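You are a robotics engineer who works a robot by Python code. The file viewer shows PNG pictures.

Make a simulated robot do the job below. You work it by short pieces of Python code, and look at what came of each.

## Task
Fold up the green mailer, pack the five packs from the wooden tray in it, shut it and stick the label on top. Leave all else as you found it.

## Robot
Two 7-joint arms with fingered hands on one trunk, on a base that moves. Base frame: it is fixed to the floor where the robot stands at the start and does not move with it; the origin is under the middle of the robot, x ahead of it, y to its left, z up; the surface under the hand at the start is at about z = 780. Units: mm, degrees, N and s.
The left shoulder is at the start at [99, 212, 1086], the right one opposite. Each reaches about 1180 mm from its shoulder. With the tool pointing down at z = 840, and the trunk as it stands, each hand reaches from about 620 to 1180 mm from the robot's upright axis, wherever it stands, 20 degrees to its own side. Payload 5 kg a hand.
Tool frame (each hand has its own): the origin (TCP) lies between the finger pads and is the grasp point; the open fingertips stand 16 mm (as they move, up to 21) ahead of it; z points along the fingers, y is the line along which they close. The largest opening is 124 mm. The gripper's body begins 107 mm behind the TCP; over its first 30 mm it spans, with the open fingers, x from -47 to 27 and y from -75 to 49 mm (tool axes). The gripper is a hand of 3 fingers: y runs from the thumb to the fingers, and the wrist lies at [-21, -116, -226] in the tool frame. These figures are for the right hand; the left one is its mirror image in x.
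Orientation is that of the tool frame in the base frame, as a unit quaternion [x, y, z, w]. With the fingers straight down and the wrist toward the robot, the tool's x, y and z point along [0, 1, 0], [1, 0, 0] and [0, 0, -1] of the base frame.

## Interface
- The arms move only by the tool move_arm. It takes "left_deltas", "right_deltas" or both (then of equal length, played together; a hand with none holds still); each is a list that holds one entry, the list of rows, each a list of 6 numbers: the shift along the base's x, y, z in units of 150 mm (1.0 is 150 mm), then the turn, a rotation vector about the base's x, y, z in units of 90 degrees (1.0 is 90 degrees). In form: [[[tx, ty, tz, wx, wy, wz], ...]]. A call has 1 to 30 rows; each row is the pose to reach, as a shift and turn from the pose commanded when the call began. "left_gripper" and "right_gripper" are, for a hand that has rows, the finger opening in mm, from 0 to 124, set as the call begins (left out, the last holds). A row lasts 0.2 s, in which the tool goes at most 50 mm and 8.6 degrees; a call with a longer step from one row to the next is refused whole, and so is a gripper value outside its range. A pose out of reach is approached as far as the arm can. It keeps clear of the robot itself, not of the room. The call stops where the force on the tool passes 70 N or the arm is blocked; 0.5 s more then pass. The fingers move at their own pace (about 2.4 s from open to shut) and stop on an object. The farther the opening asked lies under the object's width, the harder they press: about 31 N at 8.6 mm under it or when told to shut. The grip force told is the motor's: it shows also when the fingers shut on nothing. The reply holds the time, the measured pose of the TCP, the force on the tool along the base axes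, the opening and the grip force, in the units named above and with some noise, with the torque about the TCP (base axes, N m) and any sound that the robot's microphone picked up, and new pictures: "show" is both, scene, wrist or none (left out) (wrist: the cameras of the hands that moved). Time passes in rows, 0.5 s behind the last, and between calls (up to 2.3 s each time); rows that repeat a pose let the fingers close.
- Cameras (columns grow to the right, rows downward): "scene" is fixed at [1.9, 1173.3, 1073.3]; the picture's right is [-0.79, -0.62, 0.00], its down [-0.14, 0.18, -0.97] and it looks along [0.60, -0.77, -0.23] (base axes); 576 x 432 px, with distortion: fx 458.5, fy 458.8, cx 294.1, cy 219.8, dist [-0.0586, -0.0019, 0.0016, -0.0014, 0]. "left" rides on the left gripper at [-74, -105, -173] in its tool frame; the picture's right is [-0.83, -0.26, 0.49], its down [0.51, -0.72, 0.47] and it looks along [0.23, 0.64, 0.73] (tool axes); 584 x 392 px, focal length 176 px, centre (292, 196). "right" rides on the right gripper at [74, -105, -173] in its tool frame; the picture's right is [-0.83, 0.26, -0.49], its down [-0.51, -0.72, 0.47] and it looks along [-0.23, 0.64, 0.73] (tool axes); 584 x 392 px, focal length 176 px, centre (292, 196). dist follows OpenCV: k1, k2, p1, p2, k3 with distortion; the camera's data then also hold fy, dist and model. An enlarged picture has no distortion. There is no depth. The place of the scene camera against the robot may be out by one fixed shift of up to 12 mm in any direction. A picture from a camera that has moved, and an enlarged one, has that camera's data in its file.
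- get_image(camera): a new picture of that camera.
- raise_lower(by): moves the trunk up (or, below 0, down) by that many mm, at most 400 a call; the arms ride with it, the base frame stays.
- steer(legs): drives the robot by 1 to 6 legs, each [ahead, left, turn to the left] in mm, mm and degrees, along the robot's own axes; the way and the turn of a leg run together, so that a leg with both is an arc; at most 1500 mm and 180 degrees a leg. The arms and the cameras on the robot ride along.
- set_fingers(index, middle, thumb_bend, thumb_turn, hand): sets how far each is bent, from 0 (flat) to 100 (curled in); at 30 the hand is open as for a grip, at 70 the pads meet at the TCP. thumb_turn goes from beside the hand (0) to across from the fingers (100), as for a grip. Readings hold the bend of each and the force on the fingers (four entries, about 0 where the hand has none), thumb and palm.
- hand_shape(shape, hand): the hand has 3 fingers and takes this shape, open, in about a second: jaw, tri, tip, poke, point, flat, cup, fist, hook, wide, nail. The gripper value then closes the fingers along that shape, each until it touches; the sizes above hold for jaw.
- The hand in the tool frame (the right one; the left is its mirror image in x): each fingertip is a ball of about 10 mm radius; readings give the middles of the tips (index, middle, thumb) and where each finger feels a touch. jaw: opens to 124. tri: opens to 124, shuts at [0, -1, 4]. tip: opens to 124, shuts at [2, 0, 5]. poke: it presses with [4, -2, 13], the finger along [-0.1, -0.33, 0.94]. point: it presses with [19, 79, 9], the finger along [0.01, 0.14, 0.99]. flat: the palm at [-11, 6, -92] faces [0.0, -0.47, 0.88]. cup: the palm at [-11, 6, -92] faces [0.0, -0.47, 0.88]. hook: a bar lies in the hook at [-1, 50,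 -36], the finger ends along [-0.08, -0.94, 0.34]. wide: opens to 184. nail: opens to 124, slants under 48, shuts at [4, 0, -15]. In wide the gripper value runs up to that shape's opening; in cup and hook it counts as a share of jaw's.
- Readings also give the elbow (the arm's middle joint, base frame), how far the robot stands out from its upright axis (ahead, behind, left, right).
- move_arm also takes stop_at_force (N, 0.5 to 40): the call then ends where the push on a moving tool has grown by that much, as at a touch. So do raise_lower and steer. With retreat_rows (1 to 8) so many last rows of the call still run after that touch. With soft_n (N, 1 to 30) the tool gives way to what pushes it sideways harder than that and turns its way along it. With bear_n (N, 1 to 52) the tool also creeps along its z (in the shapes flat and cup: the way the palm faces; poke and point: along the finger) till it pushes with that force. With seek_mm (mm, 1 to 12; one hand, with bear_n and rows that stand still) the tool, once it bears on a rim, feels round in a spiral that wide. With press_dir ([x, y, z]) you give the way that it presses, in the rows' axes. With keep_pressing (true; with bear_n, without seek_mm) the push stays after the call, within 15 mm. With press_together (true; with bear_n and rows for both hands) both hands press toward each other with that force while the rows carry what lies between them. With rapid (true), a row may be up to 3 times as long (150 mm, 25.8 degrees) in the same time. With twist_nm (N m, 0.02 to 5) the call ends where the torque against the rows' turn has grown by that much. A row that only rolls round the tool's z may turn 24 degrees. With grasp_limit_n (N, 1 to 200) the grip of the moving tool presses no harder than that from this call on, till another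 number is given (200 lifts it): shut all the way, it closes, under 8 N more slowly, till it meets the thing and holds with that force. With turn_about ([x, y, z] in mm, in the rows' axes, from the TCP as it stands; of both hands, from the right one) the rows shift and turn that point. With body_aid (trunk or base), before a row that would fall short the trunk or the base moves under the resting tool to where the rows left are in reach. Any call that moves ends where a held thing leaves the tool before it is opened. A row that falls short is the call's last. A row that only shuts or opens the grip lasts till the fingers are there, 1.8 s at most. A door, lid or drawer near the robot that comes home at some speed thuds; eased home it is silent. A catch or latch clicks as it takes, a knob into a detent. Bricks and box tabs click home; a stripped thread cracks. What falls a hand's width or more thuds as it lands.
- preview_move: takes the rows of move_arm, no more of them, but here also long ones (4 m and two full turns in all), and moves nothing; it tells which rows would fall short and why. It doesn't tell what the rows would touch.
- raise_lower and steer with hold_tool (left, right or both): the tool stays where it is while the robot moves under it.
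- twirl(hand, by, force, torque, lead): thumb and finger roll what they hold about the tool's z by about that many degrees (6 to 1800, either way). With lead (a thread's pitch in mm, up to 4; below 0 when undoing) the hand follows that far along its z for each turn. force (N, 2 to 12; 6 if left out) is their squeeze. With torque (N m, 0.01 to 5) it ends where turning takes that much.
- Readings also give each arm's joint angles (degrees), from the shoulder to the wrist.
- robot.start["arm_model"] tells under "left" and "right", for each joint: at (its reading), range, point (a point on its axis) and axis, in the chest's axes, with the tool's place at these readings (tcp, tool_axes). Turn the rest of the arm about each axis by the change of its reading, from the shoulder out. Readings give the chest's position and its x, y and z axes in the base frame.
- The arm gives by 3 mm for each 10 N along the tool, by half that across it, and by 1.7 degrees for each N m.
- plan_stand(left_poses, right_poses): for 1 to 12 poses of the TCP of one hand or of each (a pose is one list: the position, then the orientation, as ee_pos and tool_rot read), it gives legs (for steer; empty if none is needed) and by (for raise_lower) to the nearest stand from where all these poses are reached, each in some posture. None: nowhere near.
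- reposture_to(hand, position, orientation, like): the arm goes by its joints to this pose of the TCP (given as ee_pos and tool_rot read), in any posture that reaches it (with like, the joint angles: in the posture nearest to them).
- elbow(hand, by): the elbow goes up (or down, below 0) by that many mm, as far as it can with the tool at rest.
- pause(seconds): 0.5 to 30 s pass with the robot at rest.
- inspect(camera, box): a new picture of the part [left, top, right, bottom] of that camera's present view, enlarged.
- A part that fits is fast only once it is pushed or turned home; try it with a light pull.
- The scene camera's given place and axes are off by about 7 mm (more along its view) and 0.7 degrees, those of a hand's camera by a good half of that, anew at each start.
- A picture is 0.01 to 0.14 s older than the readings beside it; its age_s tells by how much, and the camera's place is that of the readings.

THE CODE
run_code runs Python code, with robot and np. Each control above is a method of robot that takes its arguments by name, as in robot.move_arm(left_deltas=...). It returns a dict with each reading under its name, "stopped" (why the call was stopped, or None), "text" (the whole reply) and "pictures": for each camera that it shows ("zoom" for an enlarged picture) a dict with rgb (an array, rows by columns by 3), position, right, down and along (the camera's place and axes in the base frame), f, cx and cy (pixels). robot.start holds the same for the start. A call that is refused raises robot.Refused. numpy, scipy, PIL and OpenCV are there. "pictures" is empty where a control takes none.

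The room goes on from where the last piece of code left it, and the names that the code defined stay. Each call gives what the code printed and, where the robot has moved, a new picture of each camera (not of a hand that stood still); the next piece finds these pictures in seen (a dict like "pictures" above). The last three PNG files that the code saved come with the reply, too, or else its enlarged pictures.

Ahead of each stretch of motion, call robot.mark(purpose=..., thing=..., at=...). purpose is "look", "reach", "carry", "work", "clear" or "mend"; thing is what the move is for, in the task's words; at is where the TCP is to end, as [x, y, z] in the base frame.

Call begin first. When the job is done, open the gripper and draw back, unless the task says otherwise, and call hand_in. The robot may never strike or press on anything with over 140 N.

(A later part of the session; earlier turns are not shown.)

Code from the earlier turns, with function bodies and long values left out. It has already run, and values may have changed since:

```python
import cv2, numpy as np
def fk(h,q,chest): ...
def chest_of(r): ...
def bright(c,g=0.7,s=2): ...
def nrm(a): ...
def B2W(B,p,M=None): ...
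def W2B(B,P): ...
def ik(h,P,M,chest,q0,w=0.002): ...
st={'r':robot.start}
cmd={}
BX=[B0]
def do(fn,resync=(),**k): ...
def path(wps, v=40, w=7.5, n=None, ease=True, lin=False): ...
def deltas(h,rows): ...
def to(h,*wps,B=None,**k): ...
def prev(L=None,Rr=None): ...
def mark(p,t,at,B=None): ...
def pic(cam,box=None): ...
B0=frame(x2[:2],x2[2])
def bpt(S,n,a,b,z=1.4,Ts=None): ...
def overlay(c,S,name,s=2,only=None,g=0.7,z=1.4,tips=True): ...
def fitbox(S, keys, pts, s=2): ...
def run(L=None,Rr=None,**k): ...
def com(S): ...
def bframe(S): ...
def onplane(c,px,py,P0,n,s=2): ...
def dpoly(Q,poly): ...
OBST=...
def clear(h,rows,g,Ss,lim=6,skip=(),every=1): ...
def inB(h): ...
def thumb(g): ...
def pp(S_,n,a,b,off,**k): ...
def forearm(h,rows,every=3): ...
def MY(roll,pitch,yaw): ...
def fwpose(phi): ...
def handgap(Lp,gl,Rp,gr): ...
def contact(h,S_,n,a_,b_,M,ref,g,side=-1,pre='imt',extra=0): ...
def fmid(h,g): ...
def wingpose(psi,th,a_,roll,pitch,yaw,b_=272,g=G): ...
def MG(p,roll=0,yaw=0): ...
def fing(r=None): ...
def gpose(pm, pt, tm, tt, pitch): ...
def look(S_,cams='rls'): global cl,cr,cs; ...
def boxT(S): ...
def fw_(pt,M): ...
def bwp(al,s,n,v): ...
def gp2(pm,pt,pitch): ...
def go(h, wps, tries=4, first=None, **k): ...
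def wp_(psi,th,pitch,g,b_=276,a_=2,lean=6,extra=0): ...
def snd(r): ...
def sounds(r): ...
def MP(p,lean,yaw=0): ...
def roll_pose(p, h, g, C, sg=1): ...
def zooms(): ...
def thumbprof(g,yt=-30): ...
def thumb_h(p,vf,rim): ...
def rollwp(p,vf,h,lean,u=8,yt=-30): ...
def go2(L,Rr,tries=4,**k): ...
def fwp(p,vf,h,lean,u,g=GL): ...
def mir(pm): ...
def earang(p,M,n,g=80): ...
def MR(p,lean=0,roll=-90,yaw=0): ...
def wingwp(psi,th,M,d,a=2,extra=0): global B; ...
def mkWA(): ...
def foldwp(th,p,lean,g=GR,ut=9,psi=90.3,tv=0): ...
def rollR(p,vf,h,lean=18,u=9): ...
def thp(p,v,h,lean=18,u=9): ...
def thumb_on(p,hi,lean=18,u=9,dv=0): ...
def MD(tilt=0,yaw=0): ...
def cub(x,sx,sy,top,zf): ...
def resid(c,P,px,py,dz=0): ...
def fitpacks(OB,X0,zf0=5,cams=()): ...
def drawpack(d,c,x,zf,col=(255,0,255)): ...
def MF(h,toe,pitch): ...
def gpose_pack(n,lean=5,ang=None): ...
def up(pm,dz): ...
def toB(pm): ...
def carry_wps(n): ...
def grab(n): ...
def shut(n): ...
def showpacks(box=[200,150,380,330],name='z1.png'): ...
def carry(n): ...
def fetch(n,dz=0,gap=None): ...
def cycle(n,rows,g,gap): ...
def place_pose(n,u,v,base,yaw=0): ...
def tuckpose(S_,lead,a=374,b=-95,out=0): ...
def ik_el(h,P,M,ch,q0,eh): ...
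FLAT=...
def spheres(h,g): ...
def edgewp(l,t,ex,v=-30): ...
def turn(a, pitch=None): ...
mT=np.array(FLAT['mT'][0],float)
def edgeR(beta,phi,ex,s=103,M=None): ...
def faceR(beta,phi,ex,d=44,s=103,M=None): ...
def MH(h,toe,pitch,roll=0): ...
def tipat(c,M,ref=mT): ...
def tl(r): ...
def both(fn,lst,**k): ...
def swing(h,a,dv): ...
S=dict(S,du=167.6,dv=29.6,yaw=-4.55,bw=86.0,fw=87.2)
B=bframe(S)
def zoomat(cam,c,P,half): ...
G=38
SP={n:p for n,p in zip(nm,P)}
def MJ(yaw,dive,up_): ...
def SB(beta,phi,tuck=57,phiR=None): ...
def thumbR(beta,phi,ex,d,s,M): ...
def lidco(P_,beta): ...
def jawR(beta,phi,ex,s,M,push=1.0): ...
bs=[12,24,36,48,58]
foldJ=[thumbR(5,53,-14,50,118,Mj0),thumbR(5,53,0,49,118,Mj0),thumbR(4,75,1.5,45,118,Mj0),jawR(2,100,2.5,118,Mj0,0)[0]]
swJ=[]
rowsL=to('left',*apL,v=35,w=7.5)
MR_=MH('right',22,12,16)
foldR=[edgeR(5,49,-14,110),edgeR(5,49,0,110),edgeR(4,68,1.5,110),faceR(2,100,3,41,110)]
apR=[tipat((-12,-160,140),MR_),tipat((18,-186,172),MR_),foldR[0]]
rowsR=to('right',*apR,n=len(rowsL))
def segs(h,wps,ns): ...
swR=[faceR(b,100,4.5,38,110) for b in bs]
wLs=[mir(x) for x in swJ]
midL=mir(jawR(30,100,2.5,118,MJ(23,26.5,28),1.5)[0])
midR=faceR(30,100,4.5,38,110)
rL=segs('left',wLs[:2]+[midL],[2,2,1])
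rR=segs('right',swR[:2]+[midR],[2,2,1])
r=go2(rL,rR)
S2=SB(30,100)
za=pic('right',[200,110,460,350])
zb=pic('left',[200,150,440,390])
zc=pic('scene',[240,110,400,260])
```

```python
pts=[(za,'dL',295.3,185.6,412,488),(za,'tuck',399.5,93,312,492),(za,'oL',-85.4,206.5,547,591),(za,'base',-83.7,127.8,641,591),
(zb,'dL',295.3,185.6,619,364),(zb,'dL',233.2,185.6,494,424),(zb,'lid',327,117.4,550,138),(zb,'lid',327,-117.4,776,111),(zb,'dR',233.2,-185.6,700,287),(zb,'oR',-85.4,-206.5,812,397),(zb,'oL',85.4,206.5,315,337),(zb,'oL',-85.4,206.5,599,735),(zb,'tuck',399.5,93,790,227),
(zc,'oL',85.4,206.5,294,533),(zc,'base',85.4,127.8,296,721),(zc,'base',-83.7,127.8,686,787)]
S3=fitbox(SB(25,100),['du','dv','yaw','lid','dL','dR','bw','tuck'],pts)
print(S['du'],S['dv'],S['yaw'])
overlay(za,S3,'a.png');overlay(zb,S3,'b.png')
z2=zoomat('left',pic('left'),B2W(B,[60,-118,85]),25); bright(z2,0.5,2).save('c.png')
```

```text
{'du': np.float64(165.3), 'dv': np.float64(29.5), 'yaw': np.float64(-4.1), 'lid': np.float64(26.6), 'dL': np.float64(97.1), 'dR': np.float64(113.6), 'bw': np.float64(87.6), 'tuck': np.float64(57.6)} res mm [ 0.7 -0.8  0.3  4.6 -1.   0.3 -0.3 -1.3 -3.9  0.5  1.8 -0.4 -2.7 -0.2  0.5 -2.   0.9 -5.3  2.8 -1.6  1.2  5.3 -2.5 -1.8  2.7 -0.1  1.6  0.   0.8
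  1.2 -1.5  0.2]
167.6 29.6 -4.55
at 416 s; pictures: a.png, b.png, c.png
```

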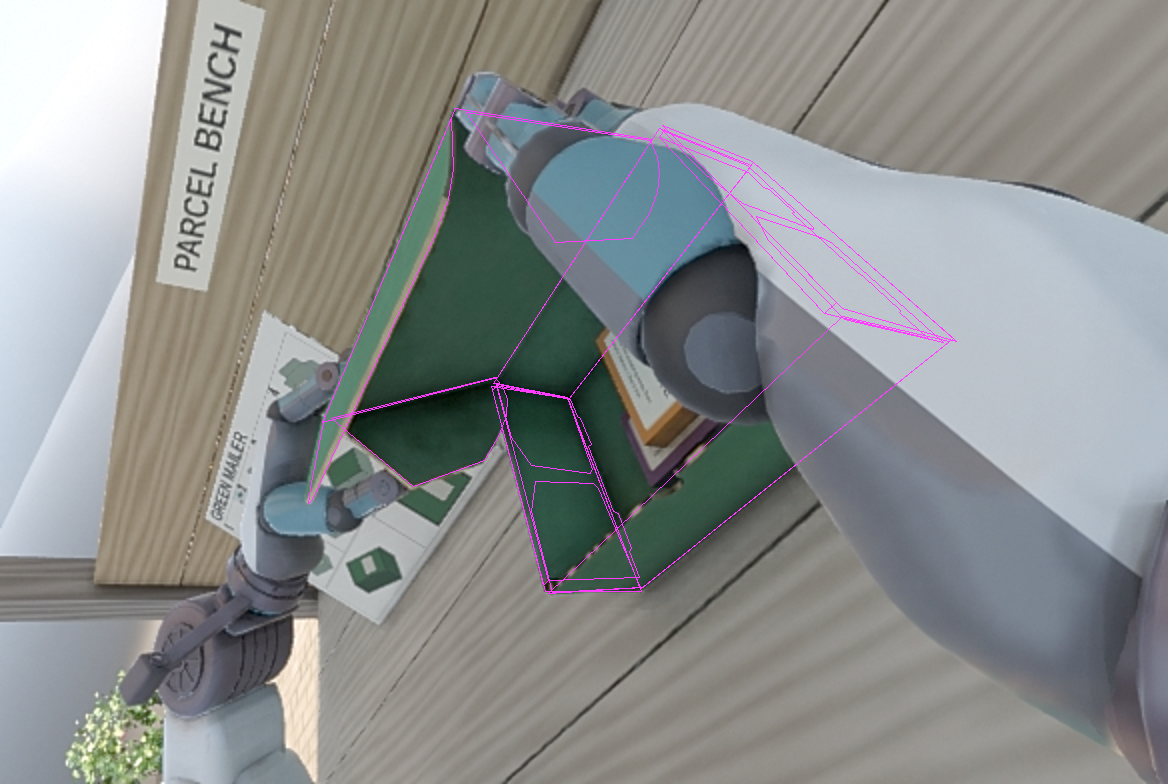

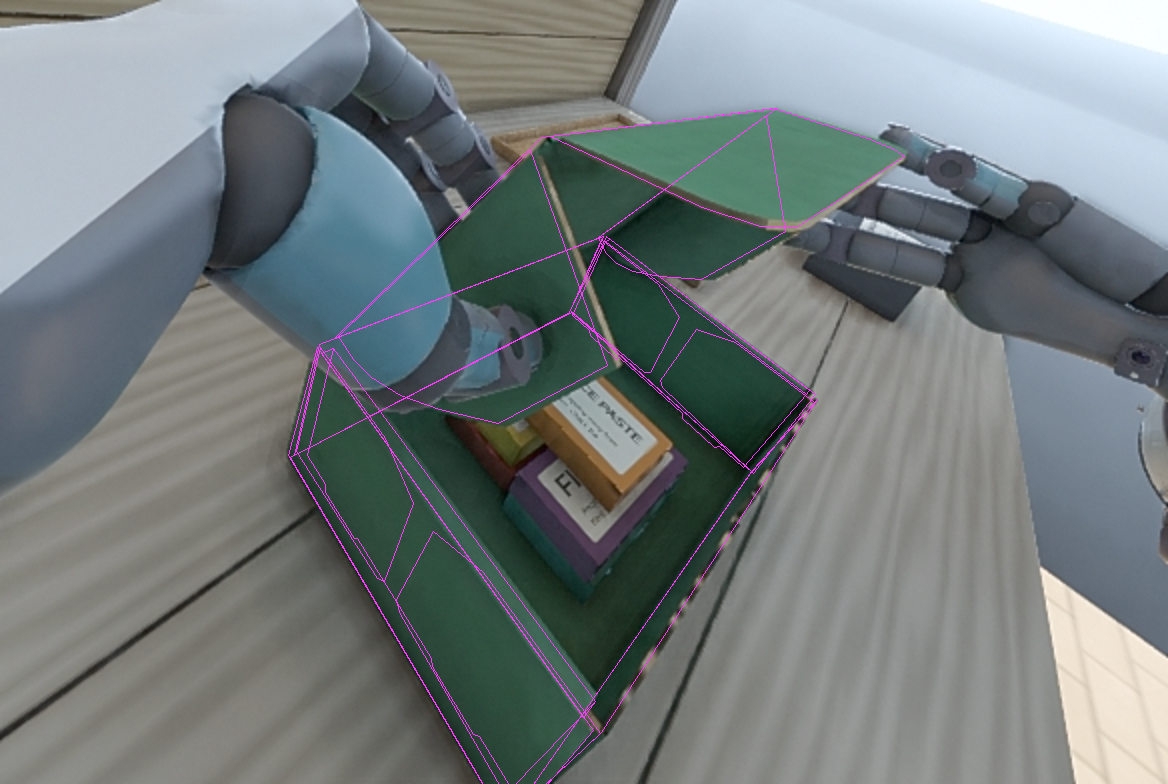

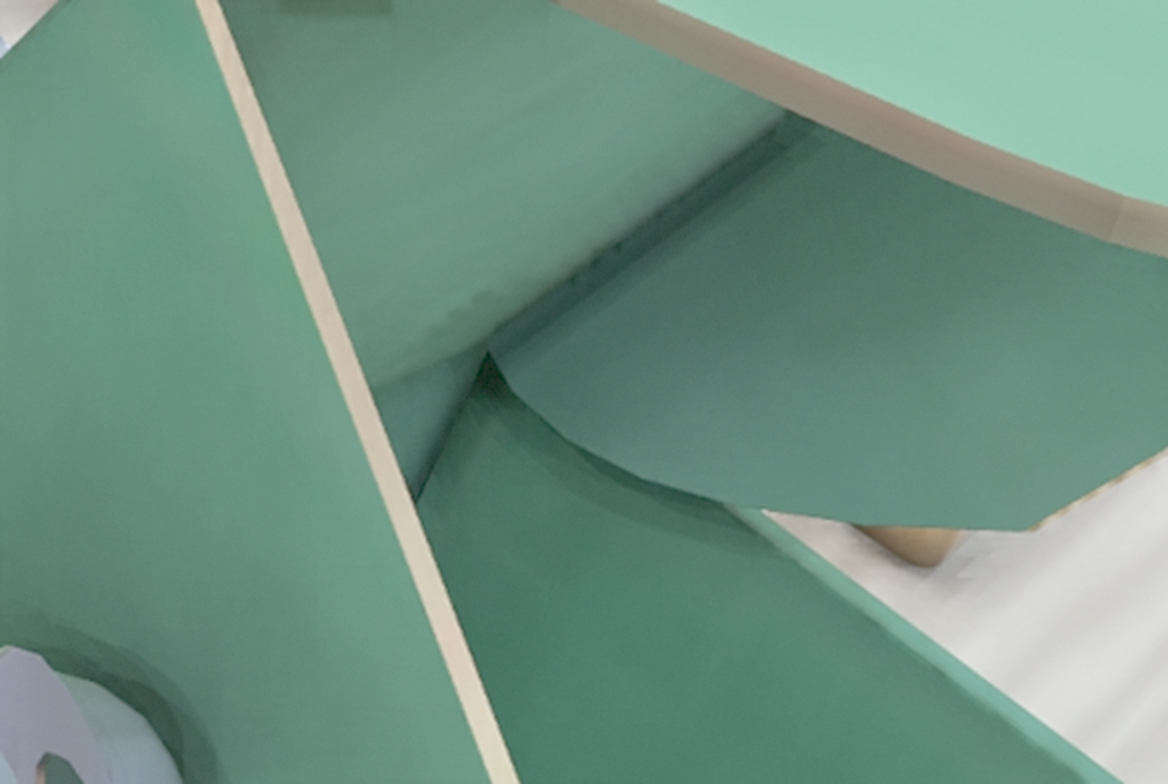

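```python
S=dict(S,du=165.3,dv=29.5,yaw=-4.2,bw=87.6); BW=S['bw']; B=bframe(S); BX[0]=B
def lidL(beta,s,M,v=104,push=1.5):
    # right-hand twin: middle fingertip on the lid's outer face
    S_=SB(beta,90);c=W2B(B,bpt(S_,'lid',162+s,-v,0.));n=c-W2B(B,bpt(S_,'lid',162+s,-v,1.))
    return (c+(10-push)*n-M@SP['mT'],M)
pL,ML_=mir(inB('left')); print('now mT',lidco(pL+ML_@SP['mT'],24),'th',lidco(pL+ML_@SP['tT'],24))
sw2=[jawR(40,99,2.5,118,MJ(23,27,33),3)[0],jawR(52,98,2.5,118,MJ(23,27,36),3)[0],lidL(60,84,MJ(31,28,32),104,3)]
for b,(p,M) in zip((40,52,60),sw2): print(b,p.round(),'th',lidco(p+M@SP['tT'],b),(p+M@SP['tT']).round(),'i',lidco(p+M@SP['iT'],b),'m',lidco(p+M@SP['mT'],b),'wrist',(p+M@[-21,-116,-226]).round())
swR2=[faceR(40,100,3,42,111),faceR(52,97,3,40,113),faceR(60,86,0,36,116)]
for x in swR2: print((x[0]+x[1]@mT).round(1))
MT=MH('right',40,14,0)
def tuckR(beta,tau,d,ex,v=-45,M=None):
    M=MT if M is None else M
    S_=SB(beta,88,tau);c=W2B(B,bpt(S_,'tuck',327+d,v,0.));n=c-W2B(B,bpt(S_,'tuck',327+d,v,1.))
    return (c+(10-ex)*n-M@mT,M)
apT=[tipat((-45,-148,125),MH('right',26,12,12)),tipat((-100,-138,178),MH('right',34,13,5)),tipat((-116,-70,176),MT),tuckR(60,57,58,-8)]
tk=[tuckR(60,57,58,0),tuckR(60,75,55,1.5),tuckR(60,92,52,2.5),tuckR(60,108,49,3)]
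for x in apT+tk: print((x[0]+x[1]@mT).round(1))
rA=path([B2W(B,*swR2[-1])]+[B2W(B,*x) for x in apT],v=30); rT=[B2W(B,*x) for x in tk]
clear('right',rA,-1,SB(60,88),lim=12); clear('right',rT,-1,[SB(60,88,t) for t in (57,75,92,108)],lim=14)
forearm('right',[B2W(B,*x) for x in swR2]+rA+rT,every=2)
prev(None,[B2W(B,*x) for x in swR2]+rA+rT)
```

```text
now mT [  89.4 -104.5   -3.5] th [ 110.8 -118.5   50.5]
40 [   6. -112.  156.] th [ 118.  -119.1   42.1] [ -20. -119.  144.] i [108.1 -94.6  -9.6] m [  86.5 -105.7   -7. ] wrist [ -62. -348.  227.]
52 [  -3. -114.  138.] th [ 118.  -120.6   36.5] [ -28. -121.  125.] i [100.2 -96.1 -13. ] m [  79.3 -107.1   -7. ] wrist [ -74. -349.  205.]
60 [ -12. -113.  137.] th [ 132.3 -123.2   22.5] [ -38. -123.  127.] i [103.  -92.6 -17.1] m [  84. -104.   -7.] wrist [ -51. -347.  231.]
[ -17.2 -117.5  137.1]
[ -27.1 -120.   117.1]
[ -31.  -130.4  107.2]
[ -45. -148.  125.]
[-100. -138.  178.]
[-116.  -70.  176.]
[-116.4  -45.   153.1]
[-112.8  -45.   146. ]
[-101.8  -45.   130.2]
[-88.2 -45.  120.4]
[-74.3 -45.  115.9]
0 [ 16. -46. 171.] dR:mT+11o
1 [ -7. -58. 185.] 
2 [-30. -59. 203.] 
3 [-55. -57. 219.] 
4 [-74. -37. 219.] 
5 [-79.  -8. 215.] 
6 [-79.  17. 201.] 
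7 [-78.  27. 189.] tuck:mT+8o
0 [-74.  27. 182.] tuck:mT+0o
1 [-63.  26. 166.] tuck:mT-1o
2 [-50.  25. 156.] tuck:mT-2o
3 [-36.  24. 152.] tuck:mT-3o
  forearm 0 71 0.0 [59, 44, -33, 143, 14, -51, 147] [-337, -529, -17]
  forearm 2 80 0.0 [53, 46, -31, 143, 11, -47, 148] [-376, -542, -22]
  forearm 4 102 11.0 [48, 51, -21, 144, 31, -40, 130] [-407, -573, 2]
  forearm 6 116 33.4 [48, 52, -12, 144, 60, -41, 107] [-405, -581, 13]
  forearm 8 100 35.3 [56, 48, -20, 144, 62, -46, 101] [-360, -557, 2]
  forearm 10 80 29.3 [56, 43, -26, 144, 53, -48, 102] [-350, -524, -28]
  forearm 12 78 15.8 [53, 42, -26, 144, 47, -48, 104] [-366, -519, -40]
  forearm 14 71 0.0 [53, 40, -26, 143, 43, -50, 105] [-367, -508, -50]
right hand would fall short: row 5, 6, 7, 8, 9, 10, 11, 12, 13, 14 (row 5: joint 4 at its end (1 is at the shoulder); short by 31.0 mm and 5.0 degrees; another posture of the arm reaches the last pose; with body_aid the robot looks for a place from which the rows are in reach)
right fingertips at the last pose, as now bent (base frame): [[551.0, 208.0, 930.0], [556.0, 211.0, 896.0], [515.0, 179.0, 977.0]]
at 416 s; pictures: scene
```

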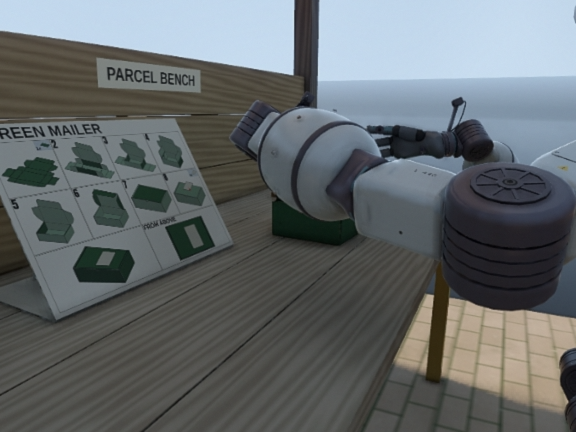

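```python
r=st['r'];q0=np.array(r['right_joint angles']);ch=chest_of(r)
print(W2B(B,fk('right',q0,ch)[2][1]).round())
def fclear(h,q):
    pts=fk(h,q,ch)[2];Wr,E=W2B(B0,pts[5]),W2B(B0,pts[3]);d=nrm(E-Wr);m=[]
    for s_,r_ in ((0,52),(60,50),(100,58),(140,76),(190,88),(250,76),(320,60)):
        P_=Wr+s_*d
        for k,(lo,hi) in OBST.items():
            qq=np.maximum(np.array(lo)-P_,P_-np.array(hi));m.append(np.linalg.norm(np.maximum(qq,0))+min(qq.max(),0)-r_)
    return round(min(m)),E.round()
for toe in (-15,0,55,65,75):
  for pitch in (14,28,40):
    for roll in (0,-40):
        M=MH('right',toe,pitch,roll);o=[]
        for x in (tipat((-118,-60,170),M),tuckR(60,108,49,3,-45,M)):
            p,Mw=B2W(B,*x);q,e=ik('right',p,Mw,ch,q0);o.append((round(e),q.round().astype(int).tolist(),fclear('right',q)[0]))
        n=np.array([-0.978,0,0.208]); di=(M@(np.array(FLAT['iT'][0])-mT))@n
        if o[0][0]<3: print(toe,pitch,roll,'idx gap',round(di),o)
```

```text
[-649. -289.  302.]
-15 14 0 idx gap 11 [(0, [72, 6, -61, 140, -38, -111, 136], 49), (0, [60, 4, -54, 133, -42, -95, 134], 50)]
-15 14 -40 idx gap 6 [(0, [64, 1, -56, 140, -39, -115, 90], 72), (0, [68, 8, -59, 133, -32, -110, 103], 38)]
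-15 28 0 idx gap 3 [(0, [64, -11, -45, 139, -37, -115, 118], 80), (0, [64, -4, -46, 133, -31, -108, 129], 47)]
-15 28 -40 idx gap 0 [(0, [131, 20, -91, 139, 46, -115, 172], 240), (0, [117, 21, -88, 133, 31, -115, 160], 160)]
-15 40 -40 idx gap -5 [(0, [124, 22, -77, 136, 56, -115, 165], 230), (0, [112, 21, -74, 131, 42, -115, 155], 170)]
0 40 0 idx gap -4 [(2, [103, 23, -58, 142, 36, -115, 172], 145), (0, [89, 19, -53, 137, 21, -112, 158], 58)]
0 40 -40 idx gap 0 [(0, [109, 26, -62, 142, 50, -115, 143], 153), (0, [96, 24, -59, 137, 36, -113, 130], 95)]
55 14 0 idx gap 11 [(0, [65, 63, -32, 143, 78, -31, 91], 131), (0, [67, 59, -40, 135, 78, -29, 83], 84)]
55 14 -40 idx gap 26 [(0, [80, 70, -49, 143, 73, -33, 60], 141), (0, [78, 64, -53, 135, 71, -31, 54], 87)]
55 28 0 idx gap 6 [(0, [81, 60, -36, 142, 82, -51, 102], 131), (0, [76, 54, -38, 135, 78, -51, 95], 80)]
55 28 -40 idx gap 23 [(0, [95, 66, -53, 141, 82, -52, 65], 152), (0, [81, 57, -44, 135, 76, -56, 59], 85)]
55 40 0 idx gap 2 [(0, [92, 54, -40, 138, 87, -68, 108], 133), (0, [86, 49, -40, 132, 81, -68, 102], 83)]
55 40 -40 idx gap 20 [(0, [112, 61, -62, 137, 91, -64, 70], 177), (0, [90, 51, -45, 132, 81, -73, 64], 93)]
65 14 0 idx gap 10 [(0, [68, 65, -33, 136, 108, -34, 61], 108), (0, [76, 64, -49, 129, 113, -29, 51], 57)]
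65 14 -40 idx gap 27 [(0, [89, 72, -58, 136, 104, -31, 28], 123), (0, [81, 65, -53, 128, 100, -33, 24], 59)]
65 28 0 idx gap 7 [(0, [80, 60, -34, 135, 99, -53, 82], 114), (0, [86, 60, -48, 129, 99, -46, 74], 74)]
65 28 -40 idx gap 25 [(0, [103, 69, -62, 135, 100, -48, 43], 150), (0, [84, 59, -45, 129, 92, -56, 40], 70)]
65 40 0 idx gap 4 [(0, [98, 58, -47, 133, 101, -63, 91], 143), (0, [90, 53, -44, 127, 95, -65, 86], 85)]
65 40 -40 idx gap 22 [(0, [107, 61, -57, 132, 100, -67, 53], 160), (0, [92, 53, -46, 127, 91, -73, 49], 89)]
75 14 0 idx gap 10 [(0, [73, 64, -37, 129, 127, -44, 43], 80), (0, [91, 65, -63, 121, 138, -37, 26], 37)]
75 14 -40 idx gap 27 [(0, [146, 71, -121, 128, -27, 27, 160], 133), (0, [130, 66, -109, 121, -29, 27, 157], 70)]
75 28 0 idx gap 8 [(0, [84, 61, -38, 129, 114, -57, 64], 101), (0, [83, 57, -43, 122, 112, -56, 58], 48)]
75 28 -40 idx gap 26 [(0, [90, 63, -45, 128, 109, -61, 28], 112), (0, [101, 63, -65, 122, 111, -52, 20], 78)]
75 40 0 idx gap 6 [(0, [94, 56, -42, 127, 109, -70, 77], 122), (0, [96, 54, -51, 121, 107, -65, 71], 85)]
75 40 -40 idx gap 24 [(0, [96, 56, -44, 126, 105, -77, 40], 127), (0, [93, 52, -46, 121, 99, -76, 35], 78)]
at 416 s; pictures: none, as the robot has not moved
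```

```python
MT=MH('right',63,28,-15)
apT=[tipat((-42,-150,130),MH('right',36,17,6)),tipat((-85,-140,182),MH('right',55,25,-8)),tipat((-112,-80,178),MT),tuckR(60,57,58,-8,-50)]
tk=[tuckR(60,57,58,0,-50),tuckR(60,75,55,1.5,-50),tuckR(60,92,52,2.5,-50),tuckR(60,108,49,3,-50)]
rA=path([B2W(B,*swR2[-1])]+[B2W(B,*x) for x in apT],v=30); rT=[B2W(B,*x) for x in tk]
clear('right',rA,-1,SB(60,88),lim=12); clear('right',rT,-1,[SB(60,88,t) for t in (57,75,92,108)],lim=14)
forearm('right',[B2W(B,*x) for x in swR2]+rA+rT,every=2)
prev([B2W(B,*mir(x)) for x in sw2],[B2W(B,*x) for x in swR2]+rA+rT)
clear('left',[B2W(B,*mir(x)) for x in sw2],G,[SB(40,99),SB(52,98),SB(60,88)],lim=12)
```

```text
0 [ 20. -43. 168.] dR:mT+7o
1 [ 10. -58. 173.] 
2 [ -0. -71. 178.] 
3 [-12. -82. 187.] 
4 [-25. -92. 200.] 
5 [-40. -99. 213.] 
6 [ -54. -101.  220.] 
7 [-69. -88. 218.] 
8 [-80. -63. 210.] 
9 [-83. -40. 195.] 
10 [-83. -30. 184.] tuck:mT+8o
0 [-79. -30. 177.] tuck:mT-0o
1 [-68. -31. 161.] tuck:mT-1o
2 [-54. -32. 152.] tuck:mT-3o
3 [-41. -33. 147.] tuck:mT-3o
  forearm 0 71 0.0 [59, 44, -33, 143, 14, -51, 147] [-337, -529, -17]
  forearm 2 80 0.0 [53, 46, -31, 143, 11, -47, 148] [-376, -542, -22]
  forearm 4 106 0.0 [56, 58, -30, 143, 28, -38, 139] [-383, -606, 57]
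  forearm 6 132 0.0 [63, 69, -31, 140, 60, -31, 114] [-391, -650, 144]
  forearm 8 152 0.0 [67, 72, -26, 138, 91, -38, 83] [-392, -661, 175]
  forearm 10 145 0.0 [74, 68, -27, 136, 101, -51, 70] [-358, -647, 164]
  forearm 12 113 0.0 [79, 60, -34, 136, 95, -56, 71] [-306, -614, 130]
  forearm 14 100 0.0 [78, 58, -36, 136, 92, -56, 71] [-302, -607, 119]
  forearm 16 76 0.0 [76, 57, -37, 132, 92, -55, 66] [-301, -600, 106]
  forearm 17 66 0.0 [77, 56, -37, 130, 92, -55, 65] [-296, -595, 103]
every row is in reach
left fingertips at the last pose, as now bent (base frame): [[614.0, 358.0, 928.0], [622.0, 371.0, 910.0], [564.0, 382.0, 907.0]]
right fingertips at the last pose, as now bent (base frame): [[547.0, 210.0, 928.0], [556.0, 206.0, 896.0], [520.0, 183.0, 983.0]]
0 [179. 141. 156.] lid:mT-3o dL:tT-2o
1 [171. 143. 138.] lid:mT-3o dL:tT-2o
2 [161. 143. 137.] lid:mT-3o dL:tT-5o
at 416 s; pictures: scene
```

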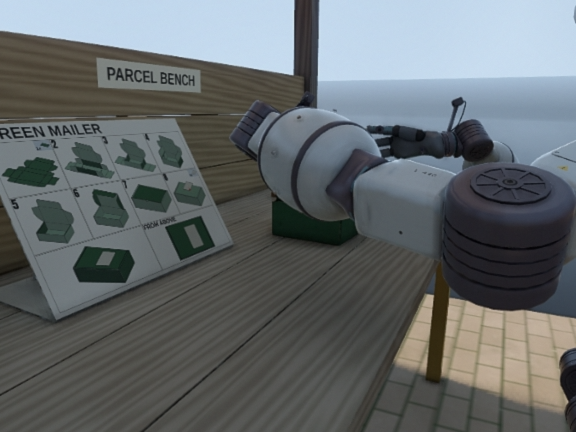

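```python
sw2[2]=lidL(60,84,MJ(36,28,32),105,3)
p,M=sw2[2]; print(lidco(p+M@SP['tT'],60),lidco(p+M@SP['iT'],60))
rL=segs('left',[mir(x) for x in sw2],[3,2,3]); rR=segs('right',swR2,[3,2,3])
mark('work','lid of the green mailer',mir(sw2[-1])[0])
r=go2(rL,rR); tl(r); print(sounds(r))
S2=SB(60,88)
za=pic('right',[200,110,460,350]); overlay(za,S2,'a.png')
zb=pic('left',[200,130,440,390]); overlay(zb,S2,'b.png')
zc=pic('scene',[240,110,400,260]); overlay(zc,S2,'c.png')
```

```text
[ 132.7 -127.9   19.1] [103.  -93.6 -17.1]
t 418.6 stopped None []
  left tcp [ -9.58 117.5  141.6 ] err [1.9  1.84 2.8 ] 0.7 F [2.38 0.93 5.4 ] gap 37.7 grip 0.0 ff [0.0, 5.7, 0.1, 0.1, 0.1, 0.0]
    tips [[8.4, 94.5, 150.6], [19.8, 105.7, 132.8], [-35.4, 131.2, 134.0]] q [98.0, 54.6, -56.6, 93.2, 127.4, -54.7, -4.5] elb [-432.  526.  176.]
  right tcp [-137.82  -73.16  166.7 ] err [-1.9   0.86 -0.02] 0.3 F [ 0.94 -1.07 -0.1 ] gap 118.8 grip 0.1 ff [0.0, 1.5, 0.0, 0.0, 0.0, 0.0]
    tips [[-36.6, -137.1, 140.7], [-32.5, -128.6, 108.8], [-79.6, -156.3, 187.0]] q [52.9, 46.0, -31.5, 143.7, 10.9, -47.3, 147.9] elb [-496. -611.  -21.]
['left_bend: [58.0, 57.0, 58.0, 100.0]', 'left_touch: [-, [20.5, 26.3, 15.1], -]', 'right_bend: [0.0, 1.0, 70.0, 0.0]', 'right_touch: [-, [-16.2, 126.9, -15.0], -]']
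["left joints allow a turn about the tool's z of: [100.0, -190.0]", "right joints allow a turn about the tool's z of: [70.0, -360.0]"]
at 419 s; pictures: scene, right, left, a.png, b.png, c.png
```

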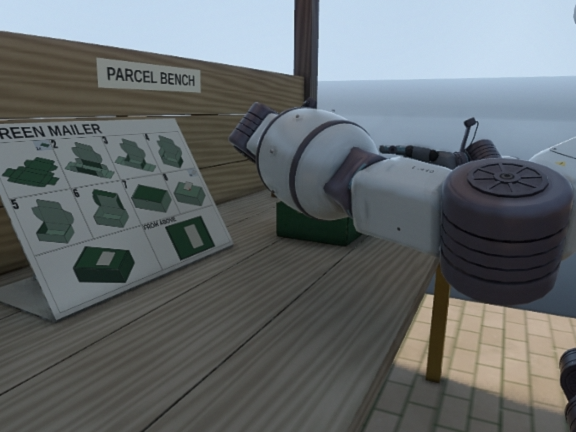

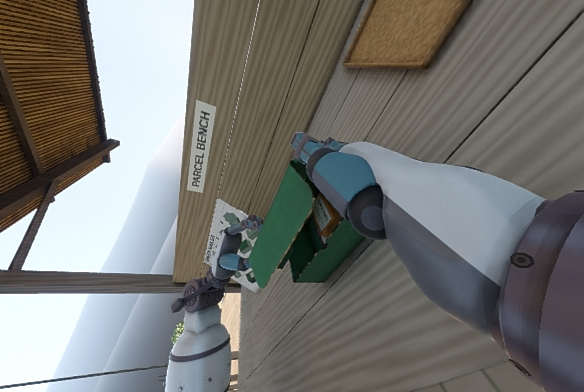

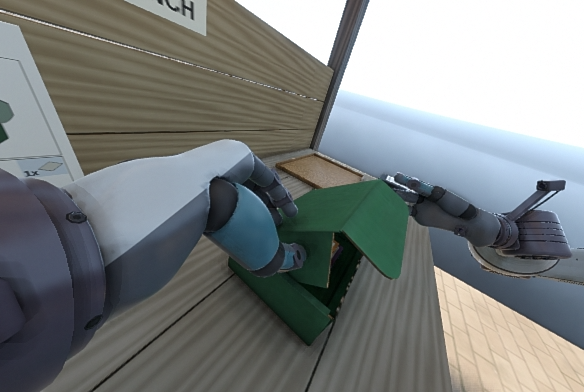

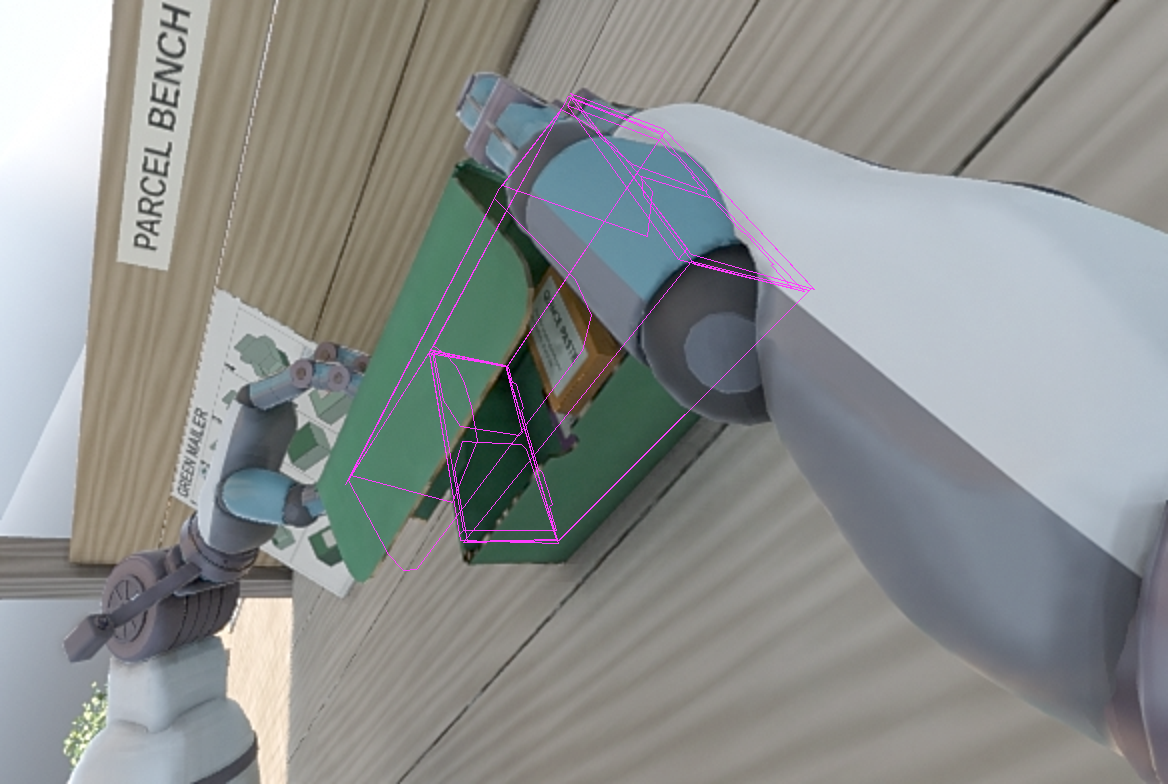

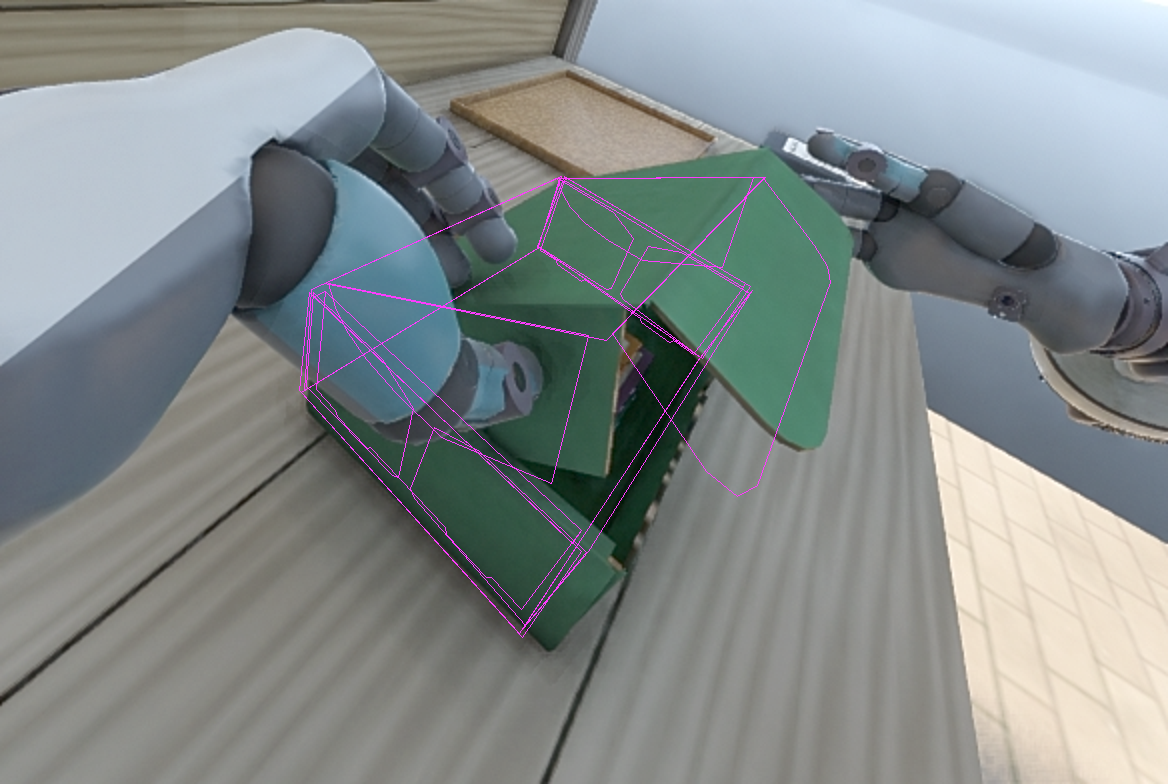

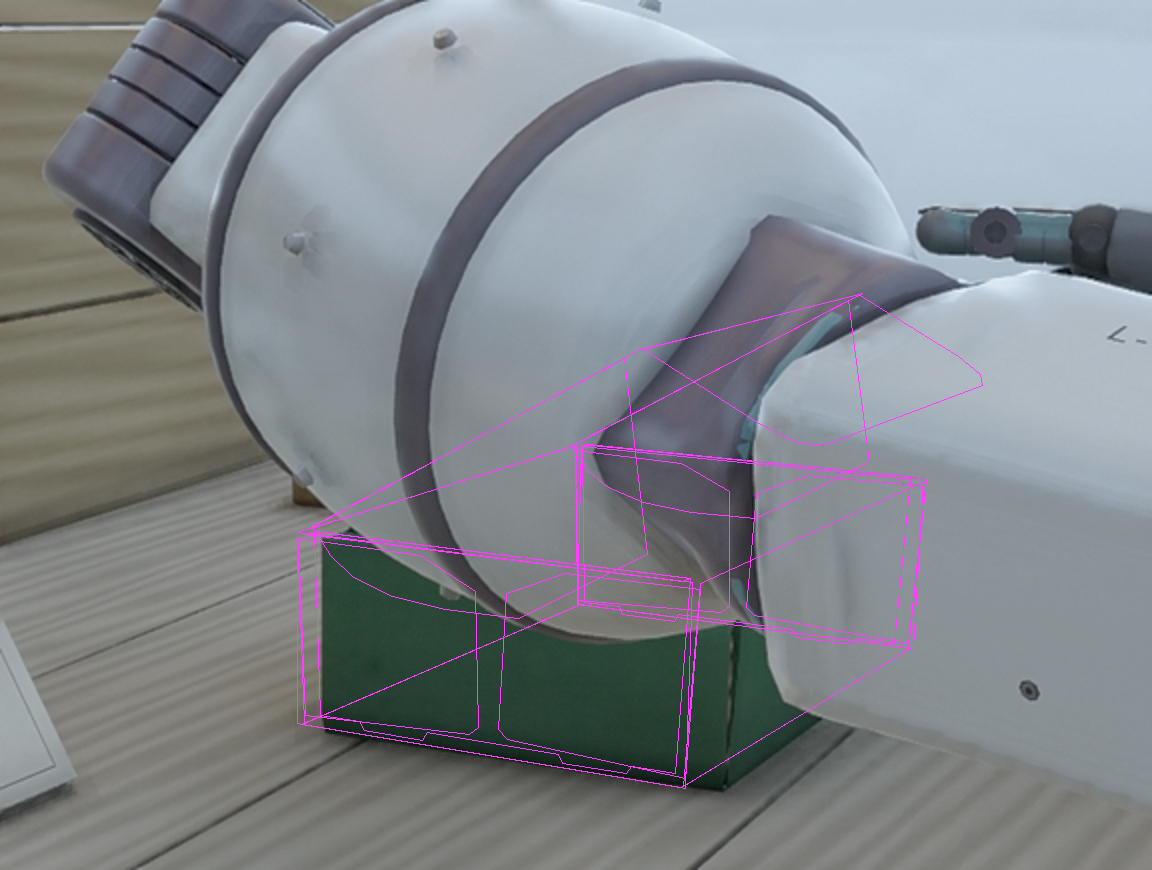

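```python
for z,n in ((za,'a.png'),(zb,'b.png')): bright(z,0.6,2).save(n)
pts=[(za,'dL',295.3,185.6,421,518),(za,'oL',-85.4,206.5,465,560),(za,'base',-83.7,127.8,565,562),(za,'lid',327,-117.4,458,166),(za,'lid',327,117.4,319,486),
(zb,'dL',295.3,185.6,608,475),(zb,'lid',327,117.4,647,303),(zb,'lid',327,-117.4,765,149),(zb,'oL',-85.4,206.5,616,574),(zb,'base',-83.7,127.8,549,651),(zb,'base',85.4,127.8,308,406),(zb,'tuck',399.5,93,822,443),
(zc,'oL',85.4,206.5,322,537),(zc,'base',85.4,127.8,324,730),(zc,'base',-83.7,127.8,724,790)]
S3=fitbox(dict(SB(52,88),du=152),['du','dv','yaw','lid','dL','tuck'],pts)
S4=fitbox(S3,['du','dv','yaw','lid','dL','tuck','ry','dw'],pts)
print(S['du'],S['dv'],S['yaw'])
overlay(za,S3,'a.png');overlay(zb,S3,'b.png');overlay(zc,S3,'c.png')
```

```text
{'du': np.float64(155.7), 'dv': np.float64(30.3), 'yaw': np.float64(-1.7), 'lid': np.float64(54.6), 'dL': np.float64(86.9), 'tuck': np.float64(56.4)} res mm [ 5.1 -0.5  1.3  0.4  1.2 -1.5  0.3 -0.9 -0.5 -1.1 -4.9  0.  -3.9 -0.2  2.3 -1.5  1.6  0.7  1.   2.6  0.8  3.8 -0.7 -1.7  1.4  0.7  0.4  0.6 -0.6
  0.5]
{'du': np.float64(157.1), 'dv': np.float64(30.8), 'yaw': np.float64(-1.3), 'lid': np.float64(54.8), 'dL': np.float64(87.0), 'tuck': np.float64(57.0), 'ry': np.float64(-0.5), 'dw': np.float64(2.4)} res mm [ 4.6 -0.   0.6  0.6  0.3 -2.1 -0.5 -1.  -1.4  0.4 -4.   0.  -2.3  0.1  2.6 -2.3  2.4  0.4  0.9  1.5 -0.4  2.4 -0.3 -0.7  1.1 -1.5 -0.5 -1.6 -1.
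 -0.4]
165.3 29.5 -4.2
at 419 s; pictures: a.png, b.png, c.png
```

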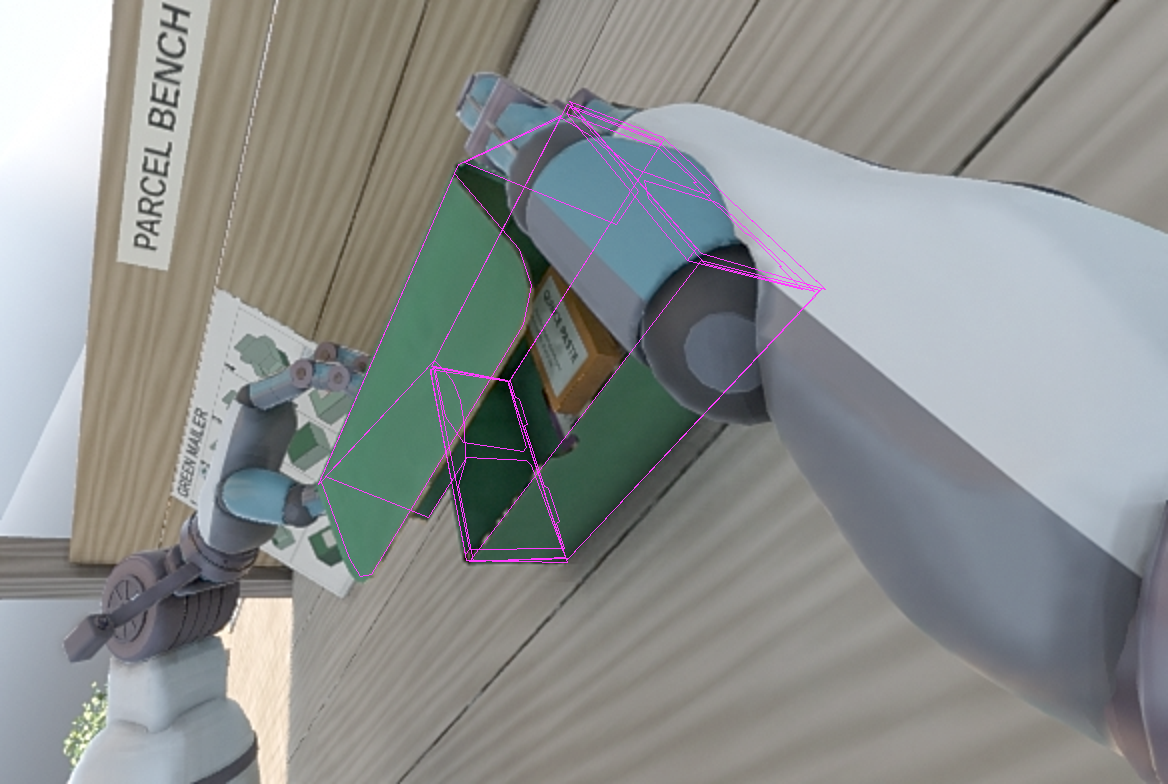

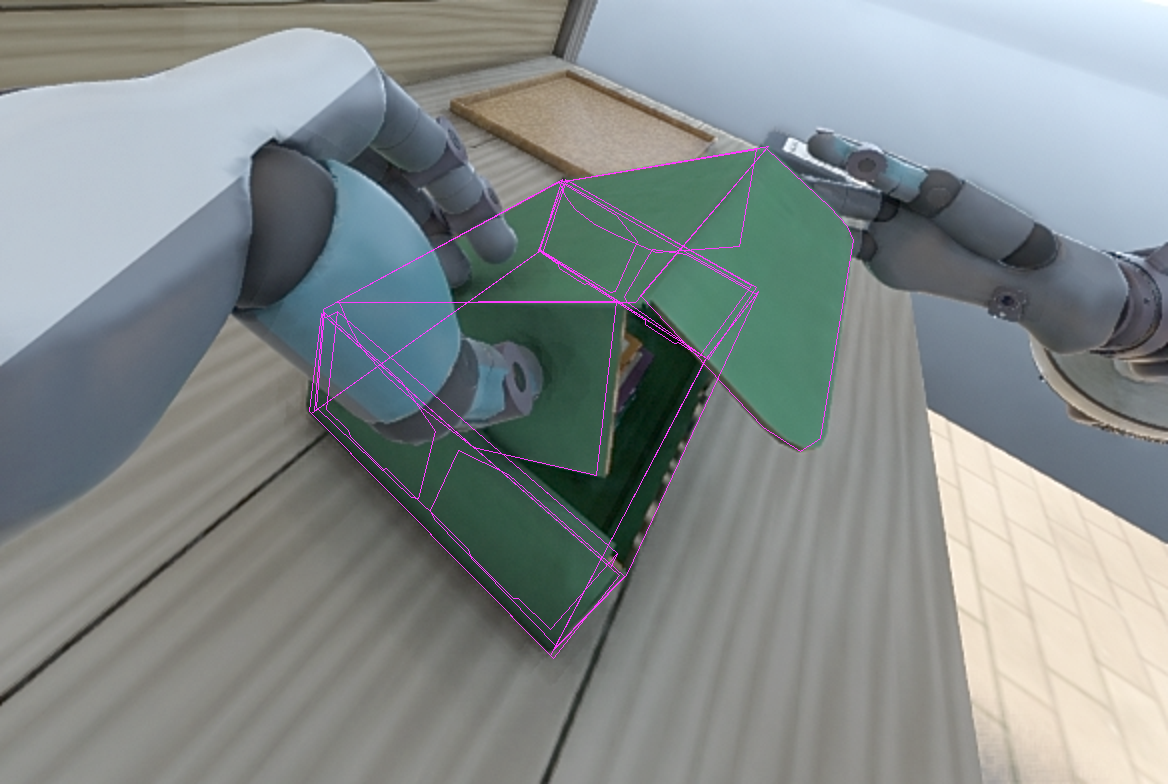

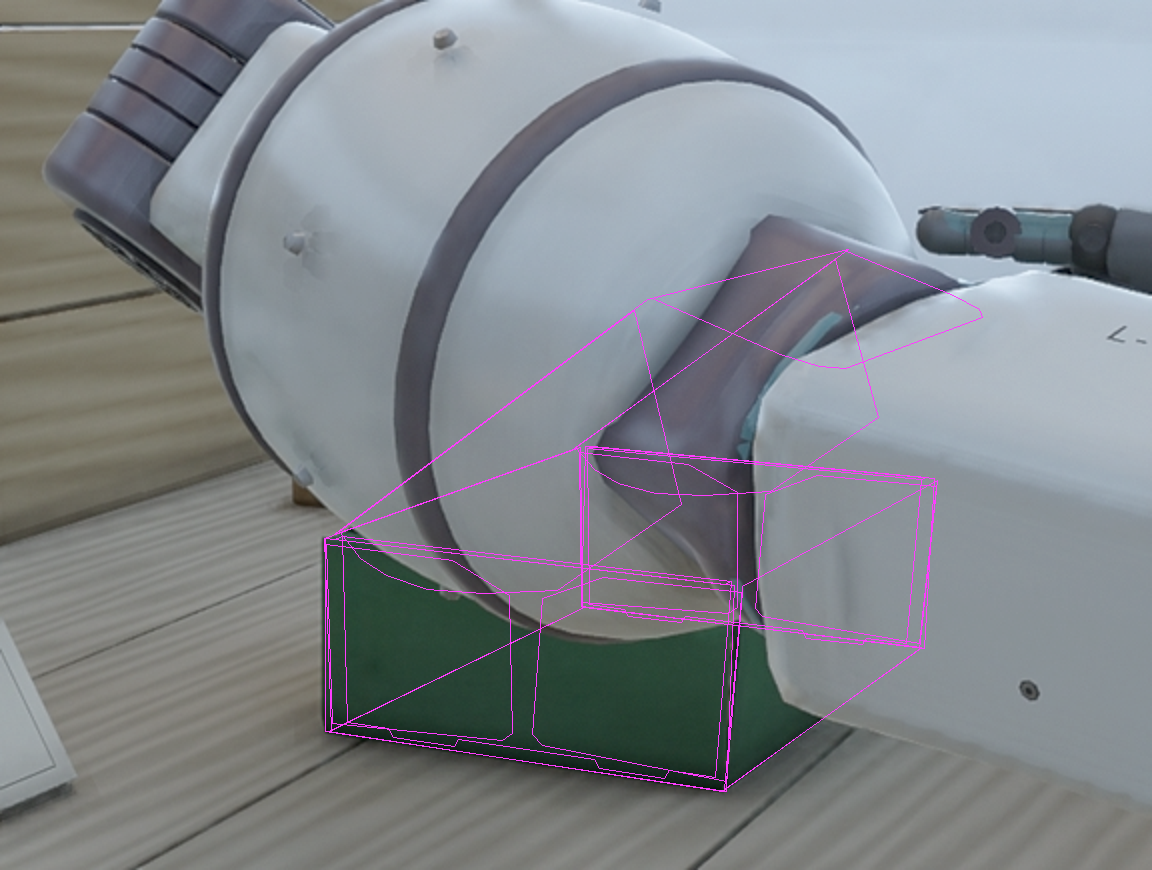

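```python
S=dict(S,du=155.9,dv=30.3,yaw=-1.6,bw=87.6); BW=S['bw']; B=bframe(S); BX[0]=B
pL,ML_=mir(inB('left')); print('L mT',lidco(pL+ML_@SP['mT'],52.2),'th',lidco(pL+ML_@SP['tT'],52.2))
pR,MRn=inB('right'); print('R tip',(pR+MRn@mT).round(1))
MT=MH('right',62,28,-15)
apT=[tipat((-36,-150,135),MH('right',35,17,6)),tipat((-72,-142,196),MH('right',54,25,-8)),tipat((-100,-82,200),MT),tuckR(52.2,56.5,57,-7,-50)]
rA=to('right',*apT,v=30)
clear('right',rA,-1,SB(52.2,88),lim=12)
tk=[tuckR(52.2,56.5,57,0,-50),tuckR(54,75,54,1.5,-50),tuckR(57,92,51,2.5,-50),tuckR(60,107,48,3,-50)]
rT=[B2W(B,*x) for x in tk]
forearm('right',rA+rT,every=2); prev(None,rA+rT)
print([handgap(cmd['left'],G,x,-1) for x in rA[::3]+rT])
```

```text
L mT [  73.2 -103.5   -4.2] th [ 117.  -128.9   27.6]
R tip [ -27.5 -129.4  107.2]
0 [ 20. -43. 169.] dR:mT+5o
1 [ 12. -60. 175.] 
2 [  3. -74. 182.] 
3 [ -7. -86. 192.] 
4 [-18. -98. 208.] 
5 [ -30. -107.  224.] 
6 [ -43. -110.  233.] 
7 [ -59. -100.  234.] 
8 [-73. -75. 232.] 
9 [-77. -50. 220.] 
10 [-76. -38. 211.] tuck:mT+7o
  forearm 0 88 0.0 [54, 51, -31, 143, 16, -43, 147] [-376, -570, 9]
  forearm 2 124 0.0 [60, 65, -31, 141, 45, -32, 128] [-386, -637, 113]
  forearm 4 139 0.0 [65, 71, -28, 137, 83, -33, 93] [-392, -658, 165]
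  forearm 6 149 0.0 [70, 69, -23, 134, 103, -48, 72] [-374, -654, 168]
  forearm 8 131 0.0 [80, 62, -29, 133, 104, -59, 66] [-316, -626, 149]
  forearm 10 110 0.0 [81, 58, -33, 134, 97, -59, 70] [-290, -605, 129]
  forearm 12 93 0.0 [78, 57, -34, 133, 96, -57, 67] [-298, -604, 117]
  forearm 14 68 0.0 [76, 56, -36, 130, 94, -56, 62] [-301, -598, 102]
every row is in reach
right fingertips at the last pose, as now bent (base frame): [[540.0, 206.0, 930.0], [549.0, 202.0, 898.0], [514.0, 178.0, 984.0]]
[(215, 'iT', 'mT'), (231, 'iT', 'mT'), (239, 'iT', 'mT'), (182, 'iT', 'mT'), (169, 'iT', 'mT'), (163, 'iT', 'mT'), (157, 'iT', 'iT'), (150, 'iT', 'iT')]
at 419 s; pictures: scene
```

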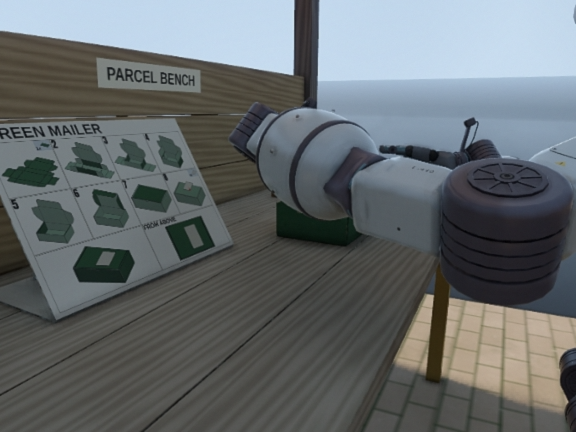

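```python
VT=30
MT=MH('right',66,28,-15)
apT=[tipat((-36,-150,135),MH('right',35,17,6)),tipat((-72,-142,196),MH('right',55,25,-8)),tipat((-100,-50,203),MT),tipat((-103,VT-8,190),MT),tuckR(52.2,56.5,57,-5,VT)]
rA=to('right',*apT,v=32)
clear('right',rA,-1,SB(52.2,88),lim=12,every=2)
tk=[tuckR(52.2,56.5,57,0,VT),tuckR(54,75,54,1.5,VT),tuckR(57,92,51,2.5,VT),tuckR(60,107,48,3,VT)]
rT=[B2W(B,*x) for x in tk]
forearm('right',rA+rT,every=3)
print([handgap(cmd['left'],G,x,-1) for x in rA[::3]+rT])
t_=robot.preview_move(right_deltas=deltas('right',rA+rT))['text']; print(t_[:200])
if t_.startswith('every row'):
    mark('reach','tuck flap of the green mailer',apT[-1][0])
    r=run(None,rA); tl(r); print(sounds(r))
    S2=SB(52.2,88,56.5)
    look(S2,'rl')
```

```text
0 [ 20. -43. 169.] dR:mT+5o
2 [  2. -75. 182.] 
4 [-19. -99. 208.] 
6 [ -44. -113.  233.] 
8 [-67. -69. 234.] 
10 [-73.  -7. 230.] 
12 [-72.  33. 209.] tuck:mT+5o
  forearm 0 88 0.0 [54, 51, -31, 143, 16, -43, 147] [-376, -570, 9]
  forearm 3 129 0.0 [64, 69, -31, 139, 65, -29, 109] [-391, -653, 151]
  forearm 6 149 0.0 [71, 70, -25, 133, 105, -47, 70] [-374, -655, 173]
  forearm 9 115 0.0 [87, 57, -36, 131, 103, -60, 65] [-270, -602, 148]
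  forearm 12 86 0.0 [89, 49, -43, 132, 92, -60, 73] [-221, -554, 119]
  forearm 15 64 0.0 [85, 49, -45, 130, 90, -57, 68] [-235, -554, 98]
  forearm 16 56 0.0 [84, 48, -45, 128, 90, -57, 66] [-236, -551, 92]
[(215, 'iT', 'mT'), (232, 'iT', 'mT'), (239, 'iT', 'mT'), (169, 'iT', 'mT'), (116, 'tT', 'mT'), (114, 'tT', 'mT'), (105, 'tT', 'mT'), (98, 'tT', 'mT'), (92, 'tT', 'iT')]
every row is in reach
right fingertips at the last pose, as now bent (base frame): [[523.0, 283.0, 930.0], [532.0, 280.0, 898.0], [499.0, 253.0, 984.0]]
t 421.7 stopped None []
  left tcp [  3.98 115.49 140.4 ] err [ 0.79 -0.04  1.6 ] 0.5 F [ 1.82 -0.59  3.4 ] gap 35.8 grip 0.1 ff [0.0, 4.1, 0.1, 0.0, 0.1, 0.1]
    tips [[21.6, 91.9, 149.7], [33.4, 103.7, 131.1], [-21.3, 129.5, 131.4]] q [98.0, 54.6, -56.7, 93.3, 127.3, -54.7, -4.4] elb [-398.  544.  176.]
  right tcp [-227.88   -4.55  208.7 ] err [-0.36 -0.65 -0.53] 0.6 F [-0.78  0.17  0.1 ] gap 118.8 grip 0.1 ff [0.1, 0.0, 0.1, 0.0, 0.0, 0.0]
    tips [[-112.6, 36.9, 209.2], [-102.9, 29.8, 175.7], [-141.4, 12.1, 263.2]] q [97.6, 53.2, -53.3, 131.8, 95.4, -52.4, 72.9] elb [-360. -617.  172.]
['left_bend: [57.0, 58.0, 59.0, 100.0]', 'left_touch: [-, [21.1, 24.8, 15.5], -]', 'right_bend: [0.0, 0.0, 70.0, 0.0]']
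["right joints allow a turn about the tool's z of: [150.0, -230.0]"]
at 422 s; pictures: scene, right, r.png, l.png
```

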